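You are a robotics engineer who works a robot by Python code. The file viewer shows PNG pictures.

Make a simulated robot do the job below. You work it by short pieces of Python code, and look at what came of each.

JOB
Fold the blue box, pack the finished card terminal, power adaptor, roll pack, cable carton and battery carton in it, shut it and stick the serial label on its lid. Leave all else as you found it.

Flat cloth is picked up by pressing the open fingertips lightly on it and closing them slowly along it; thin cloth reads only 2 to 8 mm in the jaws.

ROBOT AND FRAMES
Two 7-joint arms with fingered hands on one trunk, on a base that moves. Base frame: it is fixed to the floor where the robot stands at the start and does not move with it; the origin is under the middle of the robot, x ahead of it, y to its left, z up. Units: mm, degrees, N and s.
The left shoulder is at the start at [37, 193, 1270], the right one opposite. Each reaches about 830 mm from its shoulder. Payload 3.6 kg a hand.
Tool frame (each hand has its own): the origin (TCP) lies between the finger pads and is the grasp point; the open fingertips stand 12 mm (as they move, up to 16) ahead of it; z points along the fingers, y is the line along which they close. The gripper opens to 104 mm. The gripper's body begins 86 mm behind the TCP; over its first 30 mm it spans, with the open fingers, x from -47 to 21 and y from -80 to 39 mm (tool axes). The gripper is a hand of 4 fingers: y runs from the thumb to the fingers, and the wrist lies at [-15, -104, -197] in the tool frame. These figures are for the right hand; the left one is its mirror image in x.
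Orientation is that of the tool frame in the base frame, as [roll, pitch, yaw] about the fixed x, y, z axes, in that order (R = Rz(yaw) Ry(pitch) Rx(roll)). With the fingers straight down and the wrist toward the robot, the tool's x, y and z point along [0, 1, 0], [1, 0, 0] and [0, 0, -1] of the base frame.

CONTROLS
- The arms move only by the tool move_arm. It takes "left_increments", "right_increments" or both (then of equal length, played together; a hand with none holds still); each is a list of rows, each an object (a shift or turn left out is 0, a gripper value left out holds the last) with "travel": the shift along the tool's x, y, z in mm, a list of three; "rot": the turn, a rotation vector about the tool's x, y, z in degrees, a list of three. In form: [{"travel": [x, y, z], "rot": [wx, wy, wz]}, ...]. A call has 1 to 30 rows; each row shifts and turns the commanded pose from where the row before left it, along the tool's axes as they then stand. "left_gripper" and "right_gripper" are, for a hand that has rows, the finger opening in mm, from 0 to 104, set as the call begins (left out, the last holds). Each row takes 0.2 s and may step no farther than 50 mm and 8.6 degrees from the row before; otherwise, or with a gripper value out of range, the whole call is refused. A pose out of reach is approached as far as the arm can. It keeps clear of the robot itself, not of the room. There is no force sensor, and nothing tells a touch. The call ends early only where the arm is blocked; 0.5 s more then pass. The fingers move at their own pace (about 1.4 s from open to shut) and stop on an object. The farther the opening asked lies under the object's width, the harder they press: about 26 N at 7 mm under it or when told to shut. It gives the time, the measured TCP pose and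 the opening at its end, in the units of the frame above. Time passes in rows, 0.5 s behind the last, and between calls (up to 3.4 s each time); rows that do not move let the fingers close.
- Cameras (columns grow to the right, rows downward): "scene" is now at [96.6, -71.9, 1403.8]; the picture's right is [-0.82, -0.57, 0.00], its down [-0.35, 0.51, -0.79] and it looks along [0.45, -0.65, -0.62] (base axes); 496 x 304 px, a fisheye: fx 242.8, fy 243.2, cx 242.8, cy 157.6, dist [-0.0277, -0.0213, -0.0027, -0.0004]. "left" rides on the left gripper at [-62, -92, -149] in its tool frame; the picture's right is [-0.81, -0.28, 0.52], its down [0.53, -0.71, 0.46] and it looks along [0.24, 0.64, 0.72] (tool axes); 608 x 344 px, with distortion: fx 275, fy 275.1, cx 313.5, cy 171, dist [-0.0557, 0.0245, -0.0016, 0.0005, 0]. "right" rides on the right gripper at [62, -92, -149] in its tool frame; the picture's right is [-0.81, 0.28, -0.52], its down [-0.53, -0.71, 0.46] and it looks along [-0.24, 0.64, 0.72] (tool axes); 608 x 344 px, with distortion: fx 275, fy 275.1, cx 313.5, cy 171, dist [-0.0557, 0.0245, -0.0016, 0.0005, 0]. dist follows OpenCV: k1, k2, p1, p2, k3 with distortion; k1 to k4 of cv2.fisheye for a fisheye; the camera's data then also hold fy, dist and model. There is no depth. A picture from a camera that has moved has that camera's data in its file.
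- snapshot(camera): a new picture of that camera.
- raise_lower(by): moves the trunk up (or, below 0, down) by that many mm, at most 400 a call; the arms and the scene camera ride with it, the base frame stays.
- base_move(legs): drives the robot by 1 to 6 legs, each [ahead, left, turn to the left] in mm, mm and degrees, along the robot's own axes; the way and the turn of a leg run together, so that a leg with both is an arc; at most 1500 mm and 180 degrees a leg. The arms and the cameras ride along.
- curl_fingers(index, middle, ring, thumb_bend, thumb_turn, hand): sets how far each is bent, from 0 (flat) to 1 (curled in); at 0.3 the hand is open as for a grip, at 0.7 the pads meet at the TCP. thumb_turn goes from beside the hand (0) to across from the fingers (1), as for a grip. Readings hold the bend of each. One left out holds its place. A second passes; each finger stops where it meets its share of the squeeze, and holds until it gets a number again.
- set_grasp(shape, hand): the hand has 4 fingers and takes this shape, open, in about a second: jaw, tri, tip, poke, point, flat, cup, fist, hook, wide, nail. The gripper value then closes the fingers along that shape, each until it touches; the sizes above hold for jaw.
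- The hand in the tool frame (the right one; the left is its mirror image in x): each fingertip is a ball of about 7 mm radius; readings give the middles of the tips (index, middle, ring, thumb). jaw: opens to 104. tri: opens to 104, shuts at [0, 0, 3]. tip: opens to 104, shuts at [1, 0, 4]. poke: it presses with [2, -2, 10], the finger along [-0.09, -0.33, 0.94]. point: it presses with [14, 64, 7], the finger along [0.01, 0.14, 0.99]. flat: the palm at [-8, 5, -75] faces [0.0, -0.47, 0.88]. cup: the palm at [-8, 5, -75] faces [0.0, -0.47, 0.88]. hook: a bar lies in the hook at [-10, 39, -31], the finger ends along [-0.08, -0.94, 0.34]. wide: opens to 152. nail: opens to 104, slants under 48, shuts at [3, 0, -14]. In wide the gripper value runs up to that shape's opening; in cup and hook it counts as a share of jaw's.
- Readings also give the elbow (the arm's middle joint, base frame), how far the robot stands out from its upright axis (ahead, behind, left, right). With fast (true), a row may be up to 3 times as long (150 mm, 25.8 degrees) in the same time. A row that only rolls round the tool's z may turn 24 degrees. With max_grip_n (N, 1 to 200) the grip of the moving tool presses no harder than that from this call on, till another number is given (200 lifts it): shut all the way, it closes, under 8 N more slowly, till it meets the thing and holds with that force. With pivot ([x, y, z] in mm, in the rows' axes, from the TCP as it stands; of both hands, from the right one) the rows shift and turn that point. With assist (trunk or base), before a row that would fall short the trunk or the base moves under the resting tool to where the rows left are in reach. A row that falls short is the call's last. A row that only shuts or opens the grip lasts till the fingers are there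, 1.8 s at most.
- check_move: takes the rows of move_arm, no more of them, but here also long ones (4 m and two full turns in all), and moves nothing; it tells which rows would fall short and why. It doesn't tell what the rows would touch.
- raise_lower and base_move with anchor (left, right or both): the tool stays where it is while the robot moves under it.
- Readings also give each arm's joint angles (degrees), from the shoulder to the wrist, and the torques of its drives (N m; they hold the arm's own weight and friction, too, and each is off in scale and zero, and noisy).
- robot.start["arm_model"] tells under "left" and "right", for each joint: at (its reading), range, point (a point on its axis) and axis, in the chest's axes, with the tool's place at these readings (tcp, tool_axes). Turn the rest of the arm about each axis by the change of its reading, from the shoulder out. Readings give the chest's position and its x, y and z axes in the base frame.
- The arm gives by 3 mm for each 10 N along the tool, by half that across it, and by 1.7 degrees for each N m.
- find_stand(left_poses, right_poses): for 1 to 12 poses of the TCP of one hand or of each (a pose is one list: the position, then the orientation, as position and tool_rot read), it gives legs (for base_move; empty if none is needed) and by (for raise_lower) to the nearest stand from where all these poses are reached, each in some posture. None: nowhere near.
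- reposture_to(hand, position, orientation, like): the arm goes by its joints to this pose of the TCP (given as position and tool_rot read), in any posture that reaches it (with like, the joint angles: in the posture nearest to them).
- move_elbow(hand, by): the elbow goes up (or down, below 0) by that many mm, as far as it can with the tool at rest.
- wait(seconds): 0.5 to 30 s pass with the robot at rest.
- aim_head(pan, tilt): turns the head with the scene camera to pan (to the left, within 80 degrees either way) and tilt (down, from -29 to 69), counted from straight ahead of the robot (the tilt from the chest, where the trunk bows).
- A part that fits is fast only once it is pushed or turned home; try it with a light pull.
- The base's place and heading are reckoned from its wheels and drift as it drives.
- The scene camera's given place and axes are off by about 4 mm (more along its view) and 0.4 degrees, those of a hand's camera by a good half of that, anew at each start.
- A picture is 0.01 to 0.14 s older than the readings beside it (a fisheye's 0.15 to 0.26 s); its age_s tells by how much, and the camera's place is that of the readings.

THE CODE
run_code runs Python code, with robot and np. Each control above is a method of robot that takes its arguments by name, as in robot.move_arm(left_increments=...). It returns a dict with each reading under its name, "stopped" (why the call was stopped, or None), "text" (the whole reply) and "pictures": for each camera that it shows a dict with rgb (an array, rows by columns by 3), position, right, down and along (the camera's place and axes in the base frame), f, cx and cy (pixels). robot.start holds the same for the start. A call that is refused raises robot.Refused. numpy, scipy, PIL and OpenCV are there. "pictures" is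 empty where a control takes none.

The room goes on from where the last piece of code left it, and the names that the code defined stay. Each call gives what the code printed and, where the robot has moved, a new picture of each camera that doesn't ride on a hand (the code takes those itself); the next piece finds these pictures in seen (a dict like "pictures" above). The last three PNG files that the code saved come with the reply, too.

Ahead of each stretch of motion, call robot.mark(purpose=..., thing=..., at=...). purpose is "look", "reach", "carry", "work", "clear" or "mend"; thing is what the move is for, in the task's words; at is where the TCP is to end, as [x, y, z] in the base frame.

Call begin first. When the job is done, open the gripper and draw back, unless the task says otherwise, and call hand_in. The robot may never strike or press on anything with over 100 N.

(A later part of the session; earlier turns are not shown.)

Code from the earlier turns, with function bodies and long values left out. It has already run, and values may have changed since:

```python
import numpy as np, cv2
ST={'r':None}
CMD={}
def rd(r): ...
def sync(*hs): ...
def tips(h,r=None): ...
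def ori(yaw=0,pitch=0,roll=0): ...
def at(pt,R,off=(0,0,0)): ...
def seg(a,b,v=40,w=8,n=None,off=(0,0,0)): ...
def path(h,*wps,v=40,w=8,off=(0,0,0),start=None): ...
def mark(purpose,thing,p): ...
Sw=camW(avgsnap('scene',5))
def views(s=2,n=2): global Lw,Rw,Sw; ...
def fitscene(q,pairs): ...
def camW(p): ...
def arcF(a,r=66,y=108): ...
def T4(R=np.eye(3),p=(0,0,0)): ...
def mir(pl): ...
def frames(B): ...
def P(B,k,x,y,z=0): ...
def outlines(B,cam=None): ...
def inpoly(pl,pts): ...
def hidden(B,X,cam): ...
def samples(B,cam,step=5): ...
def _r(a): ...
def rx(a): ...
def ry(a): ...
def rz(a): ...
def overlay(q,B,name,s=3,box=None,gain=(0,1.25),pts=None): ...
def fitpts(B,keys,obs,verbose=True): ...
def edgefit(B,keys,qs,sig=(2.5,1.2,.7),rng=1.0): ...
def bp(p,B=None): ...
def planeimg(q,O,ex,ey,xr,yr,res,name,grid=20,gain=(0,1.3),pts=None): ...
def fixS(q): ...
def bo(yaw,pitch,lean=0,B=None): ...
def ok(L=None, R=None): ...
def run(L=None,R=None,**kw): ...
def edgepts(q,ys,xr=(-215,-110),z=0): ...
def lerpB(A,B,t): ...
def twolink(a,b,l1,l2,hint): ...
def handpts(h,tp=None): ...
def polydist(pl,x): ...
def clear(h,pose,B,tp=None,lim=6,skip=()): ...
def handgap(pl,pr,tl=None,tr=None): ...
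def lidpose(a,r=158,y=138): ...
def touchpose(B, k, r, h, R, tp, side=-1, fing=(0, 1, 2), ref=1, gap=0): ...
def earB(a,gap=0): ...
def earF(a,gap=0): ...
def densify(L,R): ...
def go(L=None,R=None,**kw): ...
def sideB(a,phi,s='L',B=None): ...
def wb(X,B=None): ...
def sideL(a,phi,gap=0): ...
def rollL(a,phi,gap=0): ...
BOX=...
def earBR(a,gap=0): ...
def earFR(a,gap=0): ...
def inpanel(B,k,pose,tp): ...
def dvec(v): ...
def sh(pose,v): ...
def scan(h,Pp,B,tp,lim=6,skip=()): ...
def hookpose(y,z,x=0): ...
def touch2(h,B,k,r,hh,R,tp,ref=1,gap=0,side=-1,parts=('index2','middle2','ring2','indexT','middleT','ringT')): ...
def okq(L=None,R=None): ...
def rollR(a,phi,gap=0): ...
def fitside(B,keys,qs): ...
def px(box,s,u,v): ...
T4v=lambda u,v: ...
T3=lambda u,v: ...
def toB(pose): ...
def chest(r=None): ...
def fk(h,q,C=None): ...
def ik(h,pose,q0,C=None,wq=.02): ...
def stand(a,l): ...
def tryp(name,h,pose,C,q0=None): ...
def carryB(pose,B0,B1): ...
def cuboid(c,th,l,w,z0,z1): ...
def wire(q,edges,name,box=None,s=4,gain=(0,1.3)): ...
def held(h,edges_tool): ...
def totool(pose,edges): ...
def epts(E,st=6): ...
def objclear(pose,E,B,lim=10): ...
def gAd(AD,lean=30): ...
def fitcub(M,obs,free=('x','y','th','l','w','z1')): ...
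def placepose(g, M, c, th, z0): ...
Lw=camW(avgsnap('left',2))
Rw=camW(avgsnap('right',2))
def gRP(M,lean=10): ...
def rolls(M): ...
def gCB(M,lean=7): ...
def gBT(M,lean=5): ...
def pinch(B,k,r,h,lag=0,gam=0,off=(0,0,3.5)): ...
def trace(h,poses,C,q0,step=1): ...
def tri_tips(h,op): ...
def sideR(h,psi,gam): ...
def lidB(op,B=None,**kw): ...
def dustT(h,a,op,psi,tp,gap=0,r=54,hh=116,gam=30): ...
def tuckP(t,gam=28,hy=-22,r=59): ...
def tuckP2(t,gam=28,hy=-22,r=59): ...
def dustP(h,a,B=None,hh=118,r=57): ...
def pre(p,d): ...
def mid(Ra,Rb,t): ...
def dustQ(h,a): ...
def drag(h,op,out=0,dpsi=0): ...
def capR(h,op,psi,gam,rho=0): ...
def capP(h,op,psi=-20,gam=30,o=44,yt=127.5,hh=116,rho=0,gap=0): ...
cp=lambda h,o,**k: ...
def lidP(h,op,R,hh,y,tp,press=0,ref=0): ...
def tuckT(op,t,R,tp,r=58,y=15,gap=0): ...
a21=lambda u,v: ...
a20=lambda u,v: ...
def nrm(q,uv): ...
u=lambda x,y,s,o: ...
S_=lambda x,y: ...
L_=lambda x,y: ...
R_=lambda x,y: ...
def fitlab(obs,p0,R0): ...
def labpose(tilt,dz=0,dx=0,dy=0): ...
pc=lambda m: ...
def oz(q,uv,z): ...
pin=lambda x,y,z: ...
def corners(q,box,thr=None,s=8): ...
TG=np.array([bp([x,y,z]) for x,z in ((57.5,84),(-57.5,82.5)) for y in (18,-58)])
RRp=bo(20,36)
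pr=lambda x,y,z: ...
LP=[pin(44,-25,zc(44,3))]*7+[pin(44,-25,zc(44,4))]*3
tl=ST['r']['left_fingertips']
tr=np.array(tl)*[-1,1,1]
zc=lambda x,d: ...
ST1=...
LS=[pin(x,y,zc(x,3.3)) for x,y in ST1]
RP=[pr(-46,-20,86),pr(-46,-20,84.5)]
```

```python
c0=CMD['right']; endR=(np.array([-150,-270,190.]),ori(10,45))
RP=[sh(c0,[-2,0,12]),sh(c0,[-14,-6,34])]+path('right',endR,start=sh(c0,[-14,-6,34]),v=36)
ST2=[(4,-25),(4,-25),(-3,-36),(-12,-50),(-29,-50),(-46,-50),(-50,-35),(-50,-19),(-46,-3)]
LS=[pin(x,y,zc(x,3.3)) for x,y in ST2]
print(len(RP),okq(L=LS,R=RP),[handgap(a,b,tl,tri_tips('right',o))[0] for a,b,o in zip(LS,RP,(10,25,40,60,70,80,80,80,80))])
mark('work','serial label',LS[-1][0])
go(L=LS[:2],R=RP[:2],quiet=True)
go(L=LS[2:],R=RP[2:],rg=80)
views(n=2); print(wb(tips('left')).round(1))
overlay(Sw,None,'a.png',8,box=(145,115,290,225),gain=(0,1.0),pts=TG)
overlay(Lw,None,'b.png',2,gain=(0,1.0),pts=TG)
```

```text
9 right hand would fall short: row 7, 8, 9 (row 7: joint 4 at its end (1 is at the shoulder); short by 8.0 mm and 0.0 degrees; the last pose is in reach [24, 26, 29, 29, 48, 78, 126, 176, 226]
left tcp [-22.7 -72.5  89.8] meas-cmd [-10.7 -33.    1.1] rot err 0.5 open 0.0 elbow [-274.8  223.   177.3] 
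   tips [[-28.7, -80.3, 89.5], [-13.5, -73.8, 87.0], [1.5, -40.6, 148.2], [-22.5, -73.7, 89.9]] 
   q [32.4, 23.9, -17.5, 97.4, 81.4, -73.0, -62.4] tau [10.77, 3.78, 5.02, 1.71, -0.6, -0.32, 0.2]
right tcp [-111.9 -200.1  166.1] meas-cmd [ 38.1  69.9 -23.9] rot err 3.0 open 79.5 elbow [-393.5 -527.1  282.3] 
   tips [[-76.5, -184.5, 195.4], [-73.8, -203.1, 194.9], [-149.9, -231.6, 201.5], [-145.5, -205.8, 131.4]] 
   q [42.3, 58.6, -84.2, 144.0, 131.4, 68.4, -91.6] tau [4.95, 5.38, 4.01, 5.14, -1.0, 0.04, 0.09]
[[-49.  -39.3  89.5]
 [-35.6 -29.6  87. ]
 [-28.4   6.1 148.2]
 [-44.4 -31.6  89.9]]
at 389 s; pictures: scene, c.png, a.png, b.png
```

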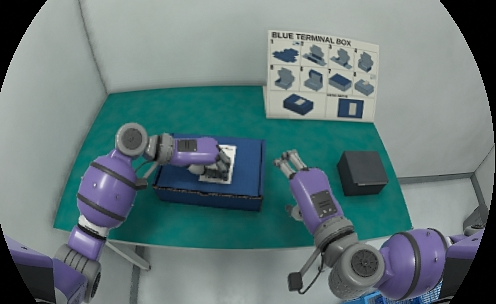

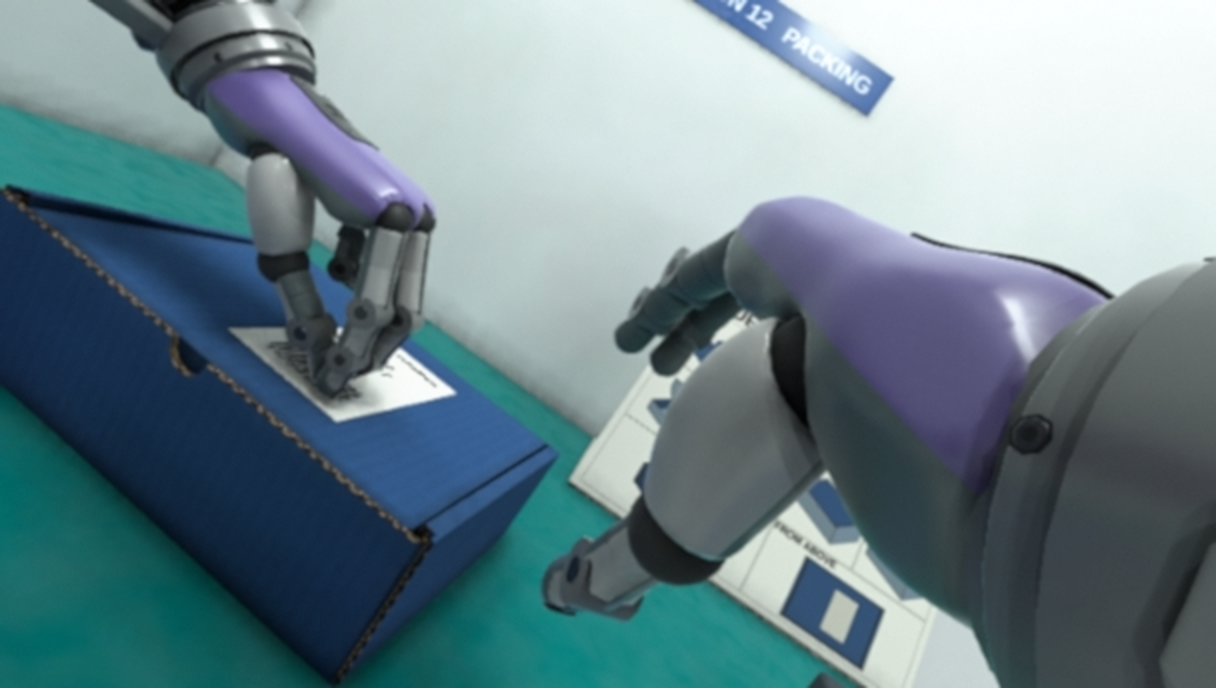

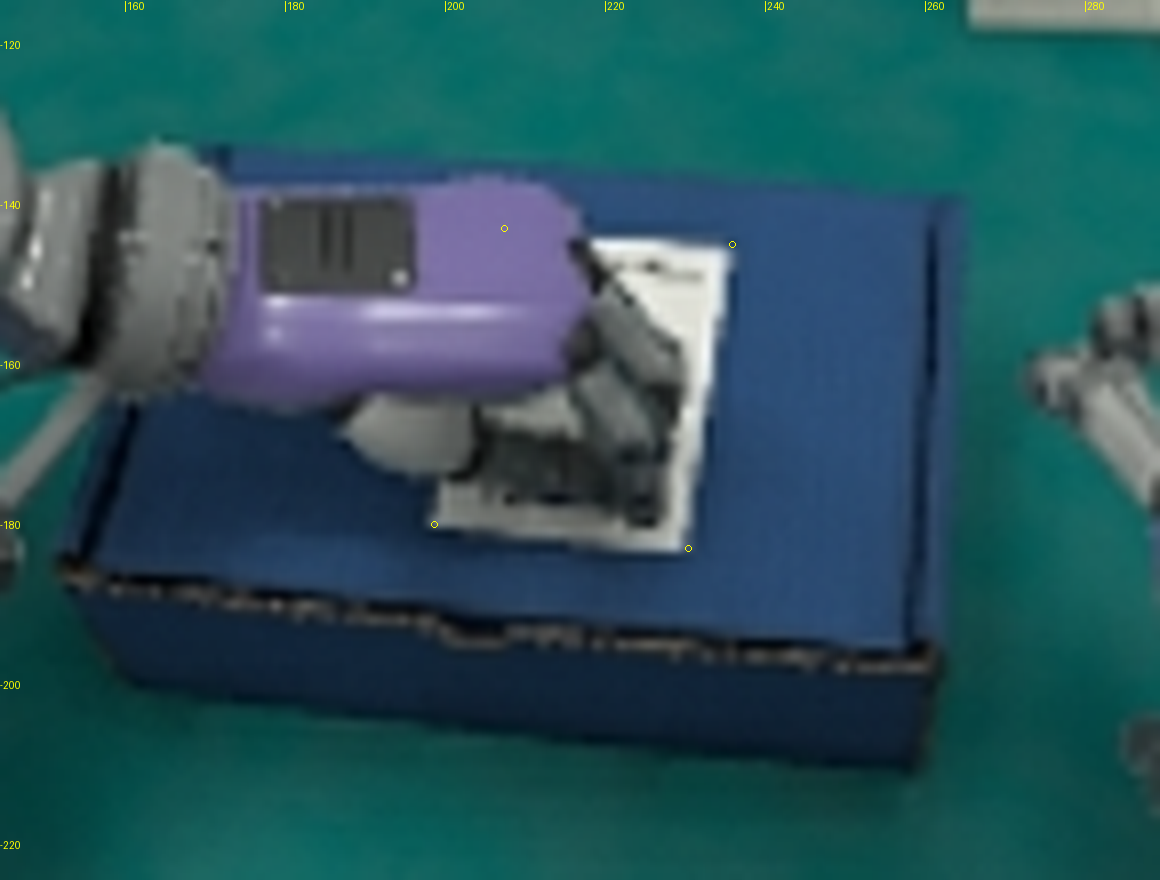

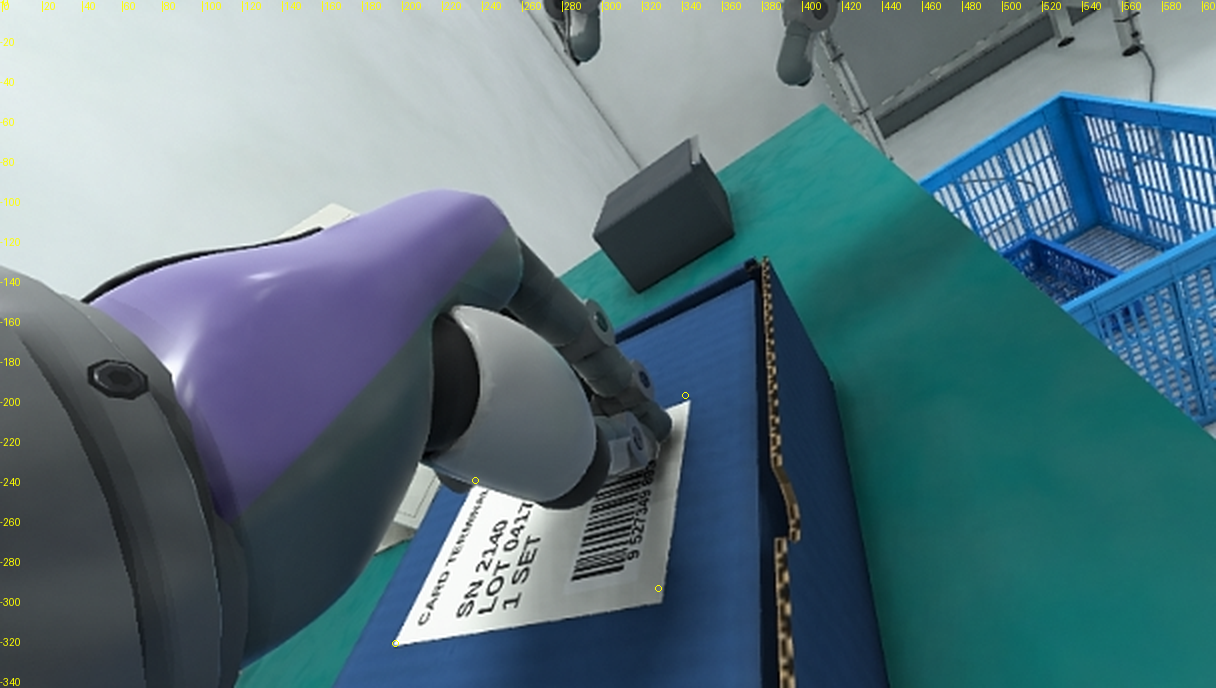

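```python
CMD['left']=LS[6]; sync('right')
LS2=[pin(x,y,zc(x,3.5)) for x,y in [(-50,-19),(-46,-3),(-30,-2),(-14,-3)]]
u1=sh(LS2[-1],[0,4,14]); u2=sh(LS2[-1],[-2,16,42]); endL=(np.array([-40,150,205.]),bo(-45,35))
LE=[u1,u2]+path('left',endL,start=u2,v=38)
res=okq(L=LS2+LE); print(res)
trace('left',LS2+LE,chest(),ST['r']['left_joint angles'],step=3)
if res=='ok':
    mark('work','serial label',LS2[-1][0])
    go(L=LS2+LE[:1],quiet=True)
    mark('clear','blue box',endL[0])
    go(L=LE[1:],lg=80)
    views(n=4)
    overlay(Sw,None,'a.png',3,gain=(0,1.15))
    overlay(Lw,None,'b.png',2,gain=(0,1.1),pts=TG)
    overlay(Rw,None,'c.png',2,gain=(0,1.3),pts=TG)
```

```text
ok
  0 [-46, -12, 88] e0.0 [32, 25, -16, 97, 83, -74, -64] elb [-275, 231, 181] wr [-11, 122, 226] sw 443
  3 [-10, 4, 89] e0.0 [39, 24, -17, 87, 84, -76, -68] elb [-245, 221, 192] wr [28, 130, 227] sw 476
  6 [-28, 47, 144] e0.0 [34, 31, -9, 98, 88, -77, -59] elb [-266, 258, 199] wr [2, 180, 276] sw 436
  9 [-78, 129, 180] e0.0 [15, 35, 14, 112, 94, -73, -55] elb [-350, 301, 197] wr [-79, 273, 295] sw 382
  11 [-111, 183, 205] e0.0 [4, 33, 30, 117, 98, -72, -53] elb [-400, 305, 196] wr [-133, 326, 307] sw 362
left tcp [-38.5 148.7 202.7] meas-cmd [ 1.5 -1.3 -2.3] rot err 0.2 open 81.5 elbow [-403.1  317.2  205.4] 
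   tips [[-24.4, 109.2, 225.7], [-9.2, 118.5, 226.2], [-37.1, 192.4, 244.3], [-58.8, 180.4, 172.3]] 
   q [2.4, 36.4, 28.7, 116.5, 100.5, -68.4, -54.5] tau [6.92, 6.59, 5.84, 2.87, 0.92, 0.21, 0.32]
at 392 s; pictures: scene, a.png, b.png, c.png
```

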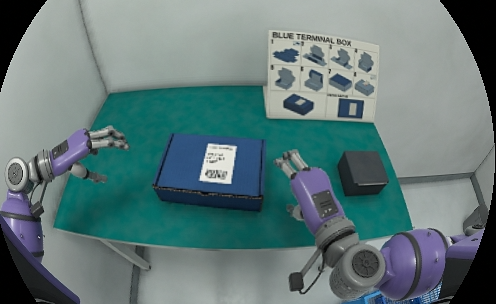

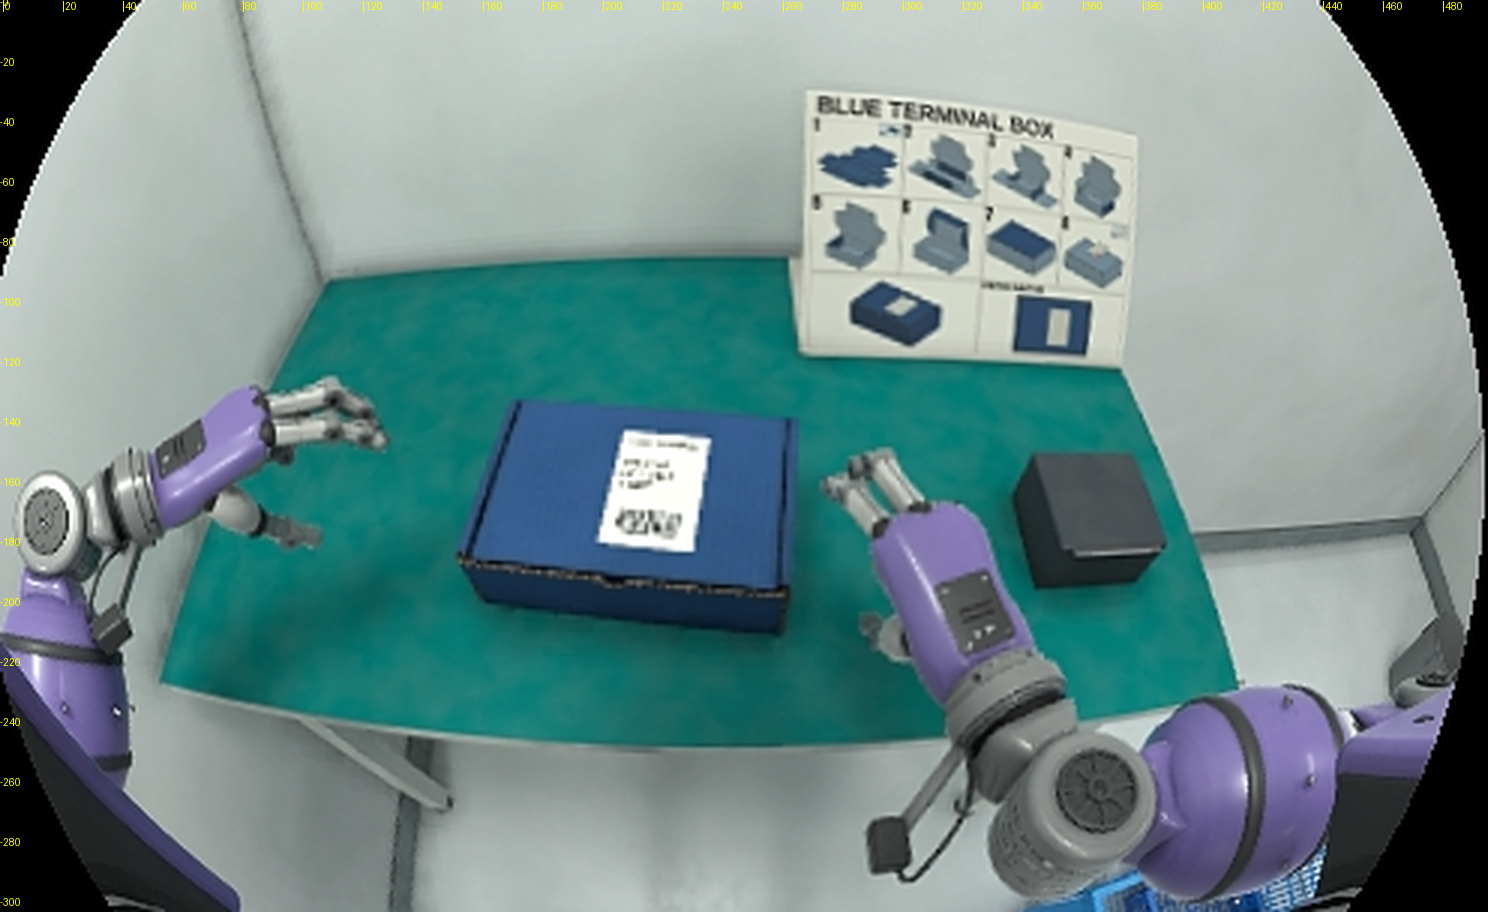

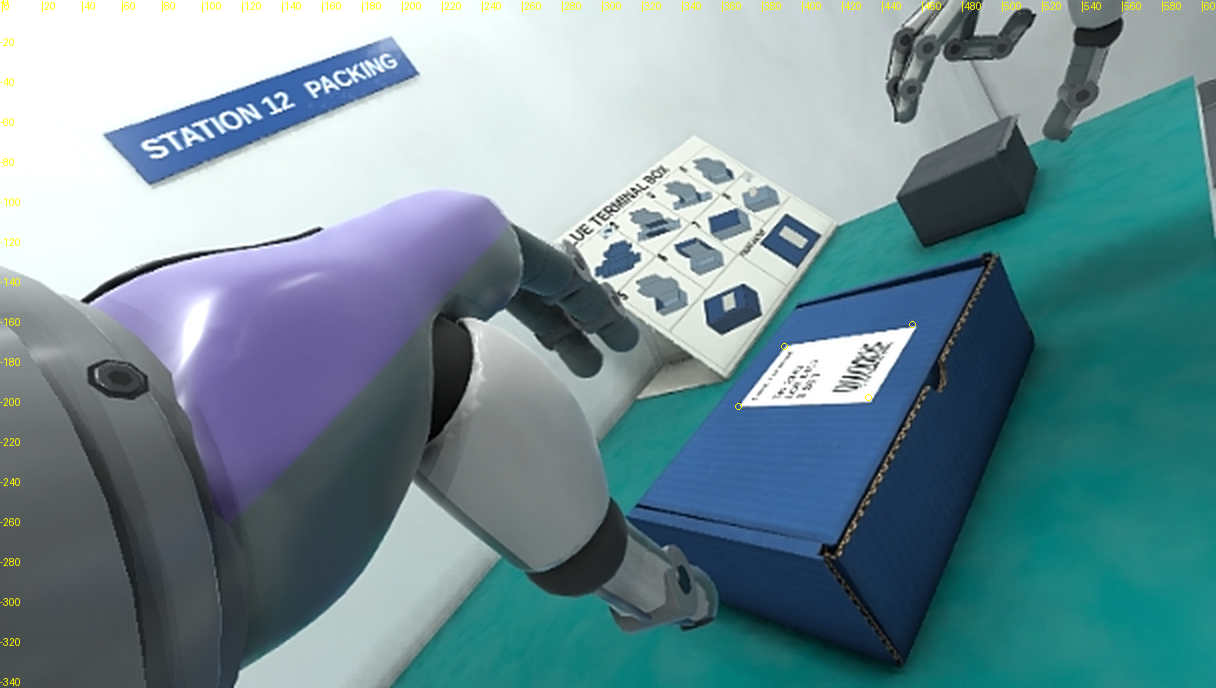

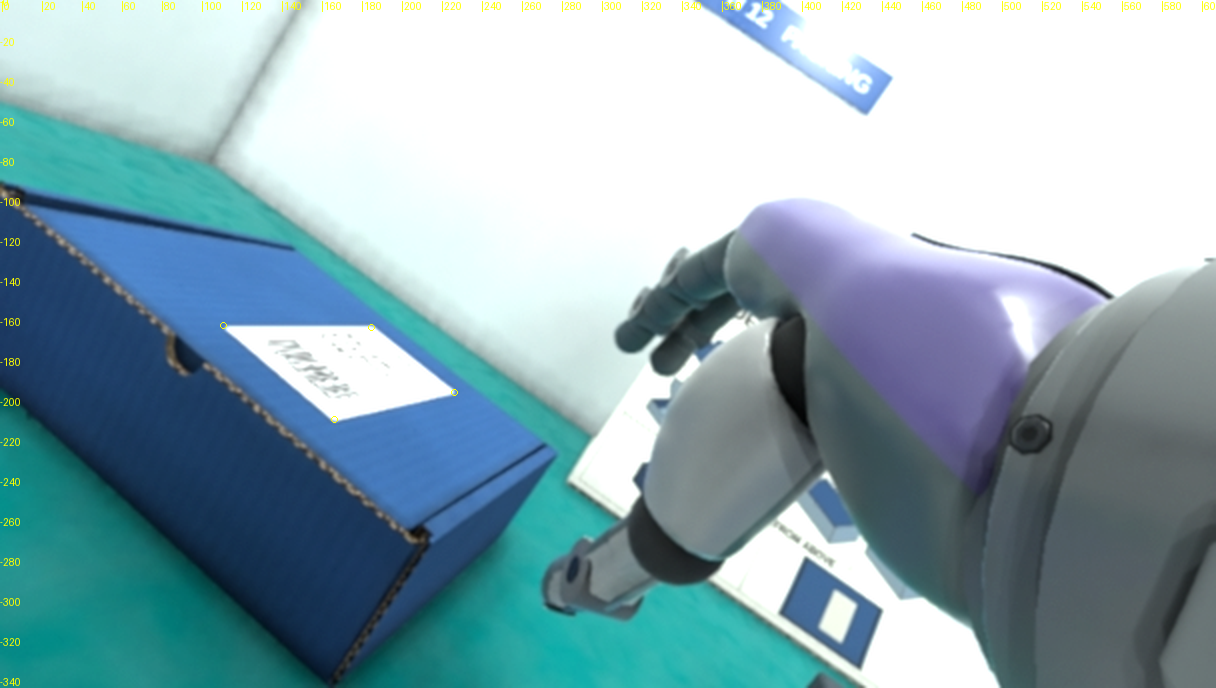

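```python
R_a=Rw['rgb'].astype(float)
rd(robot.wait(seconds=5)); views(n=4)
print('mean change over the box',np.abs(Rw['rgb'].astype(float)-R_a)[90:340,0:280].mean())
overlay(Rw,None,'c.png',4,box=(0,80,300,344),gain=(0,1.3),pts=TG)
```

```text
mean change over the box 3.821561904761905
at 397 s; pictures: scene, a.png, b.png, c.png
```

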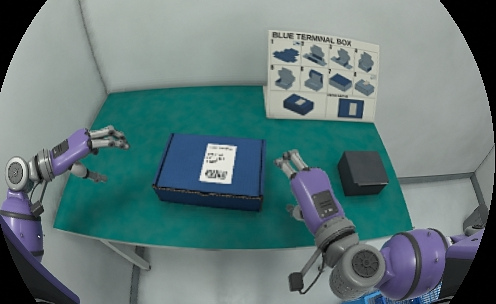

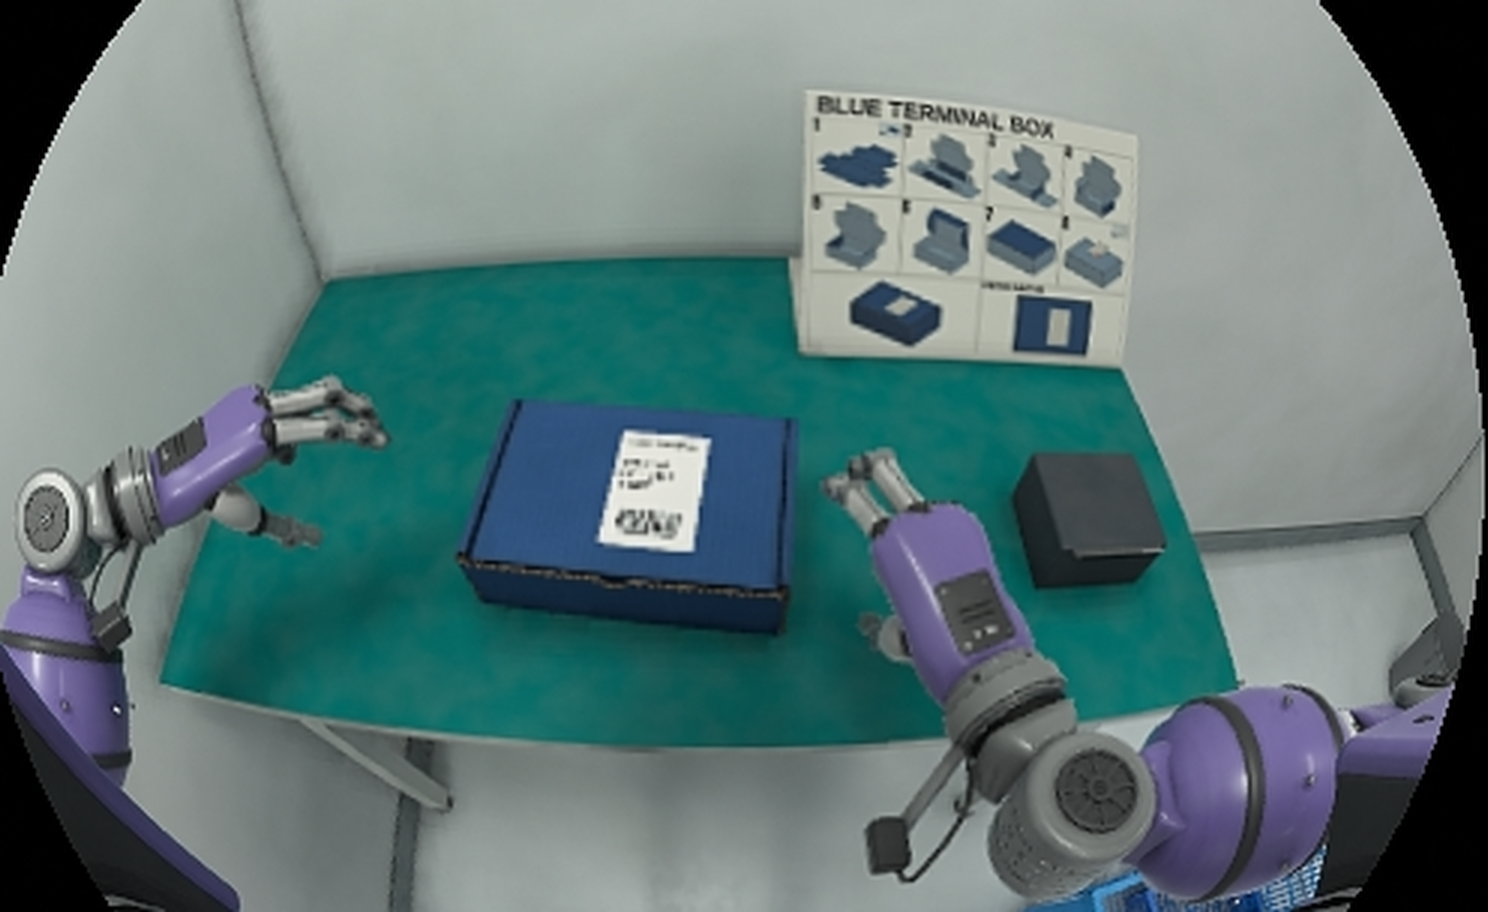

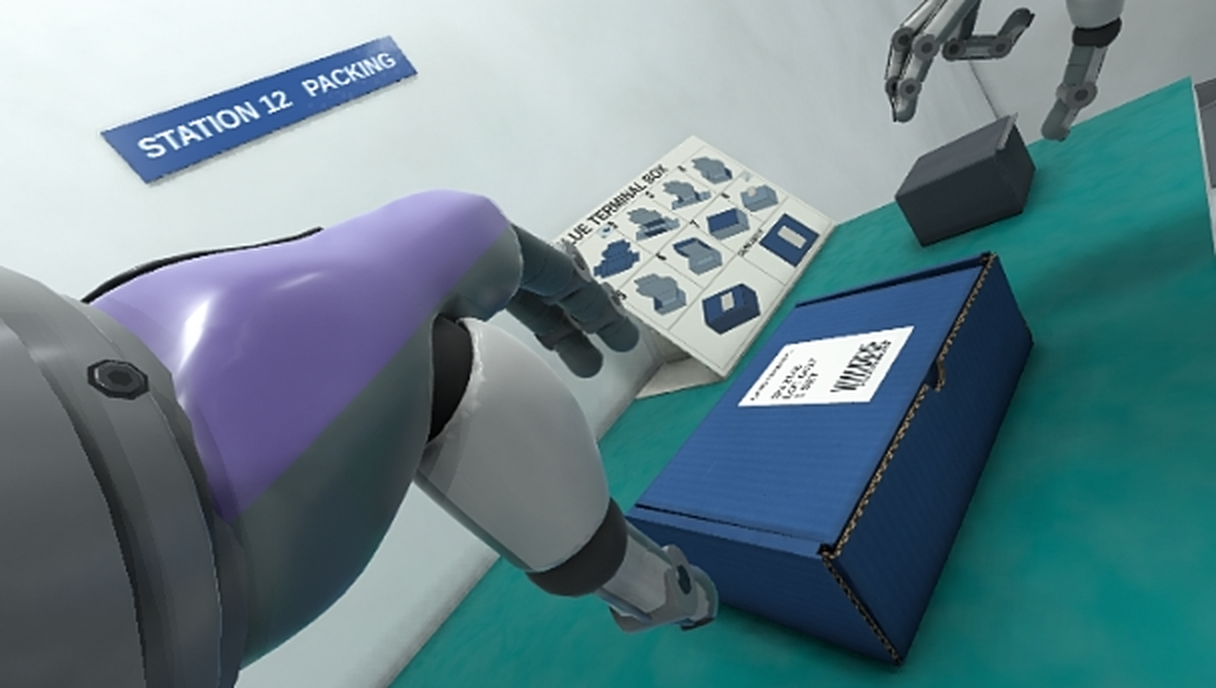

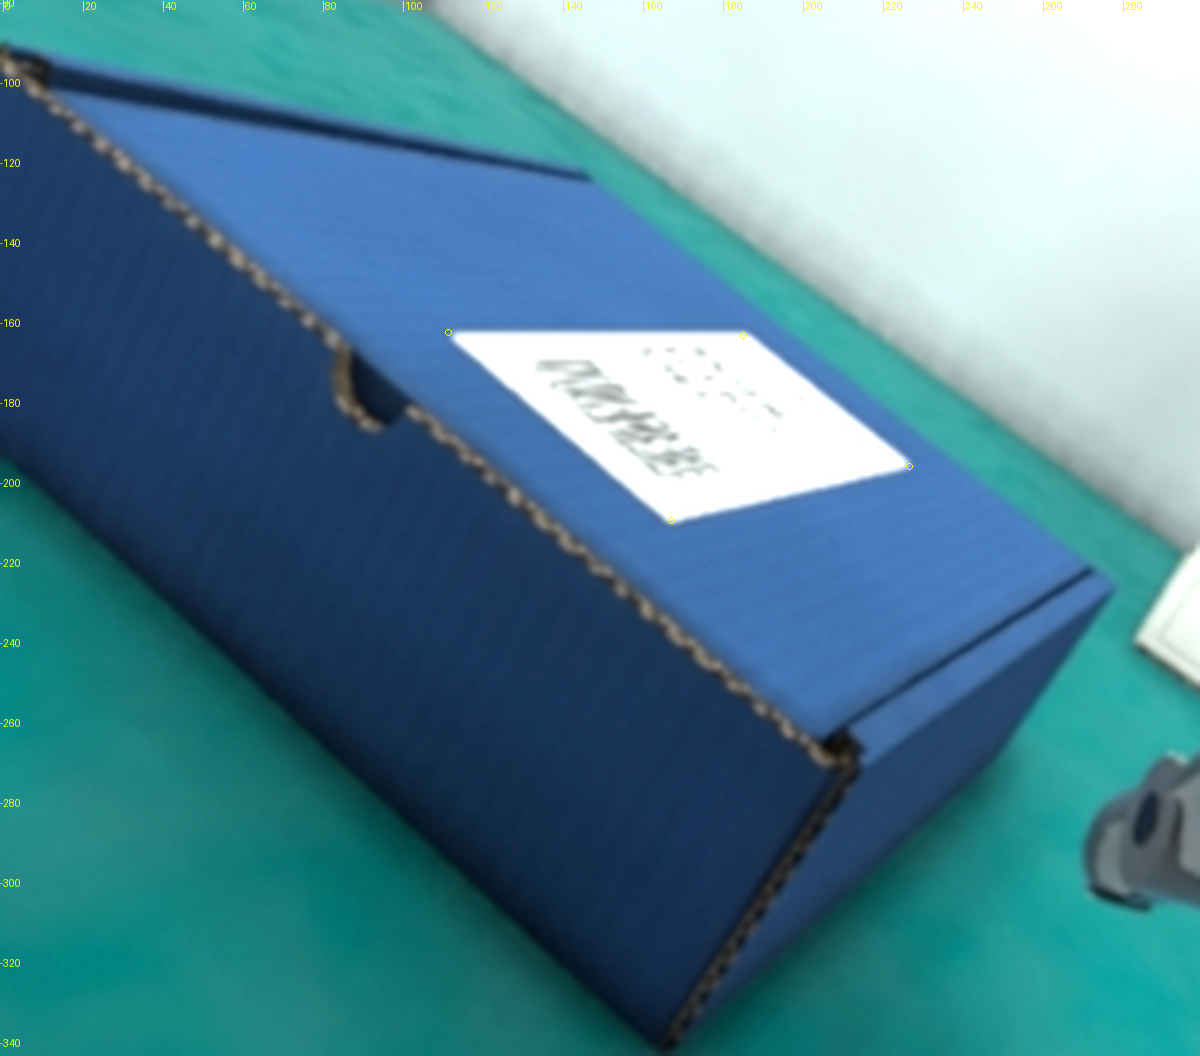

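Request:
hand_in()

```text
Handed in.
```

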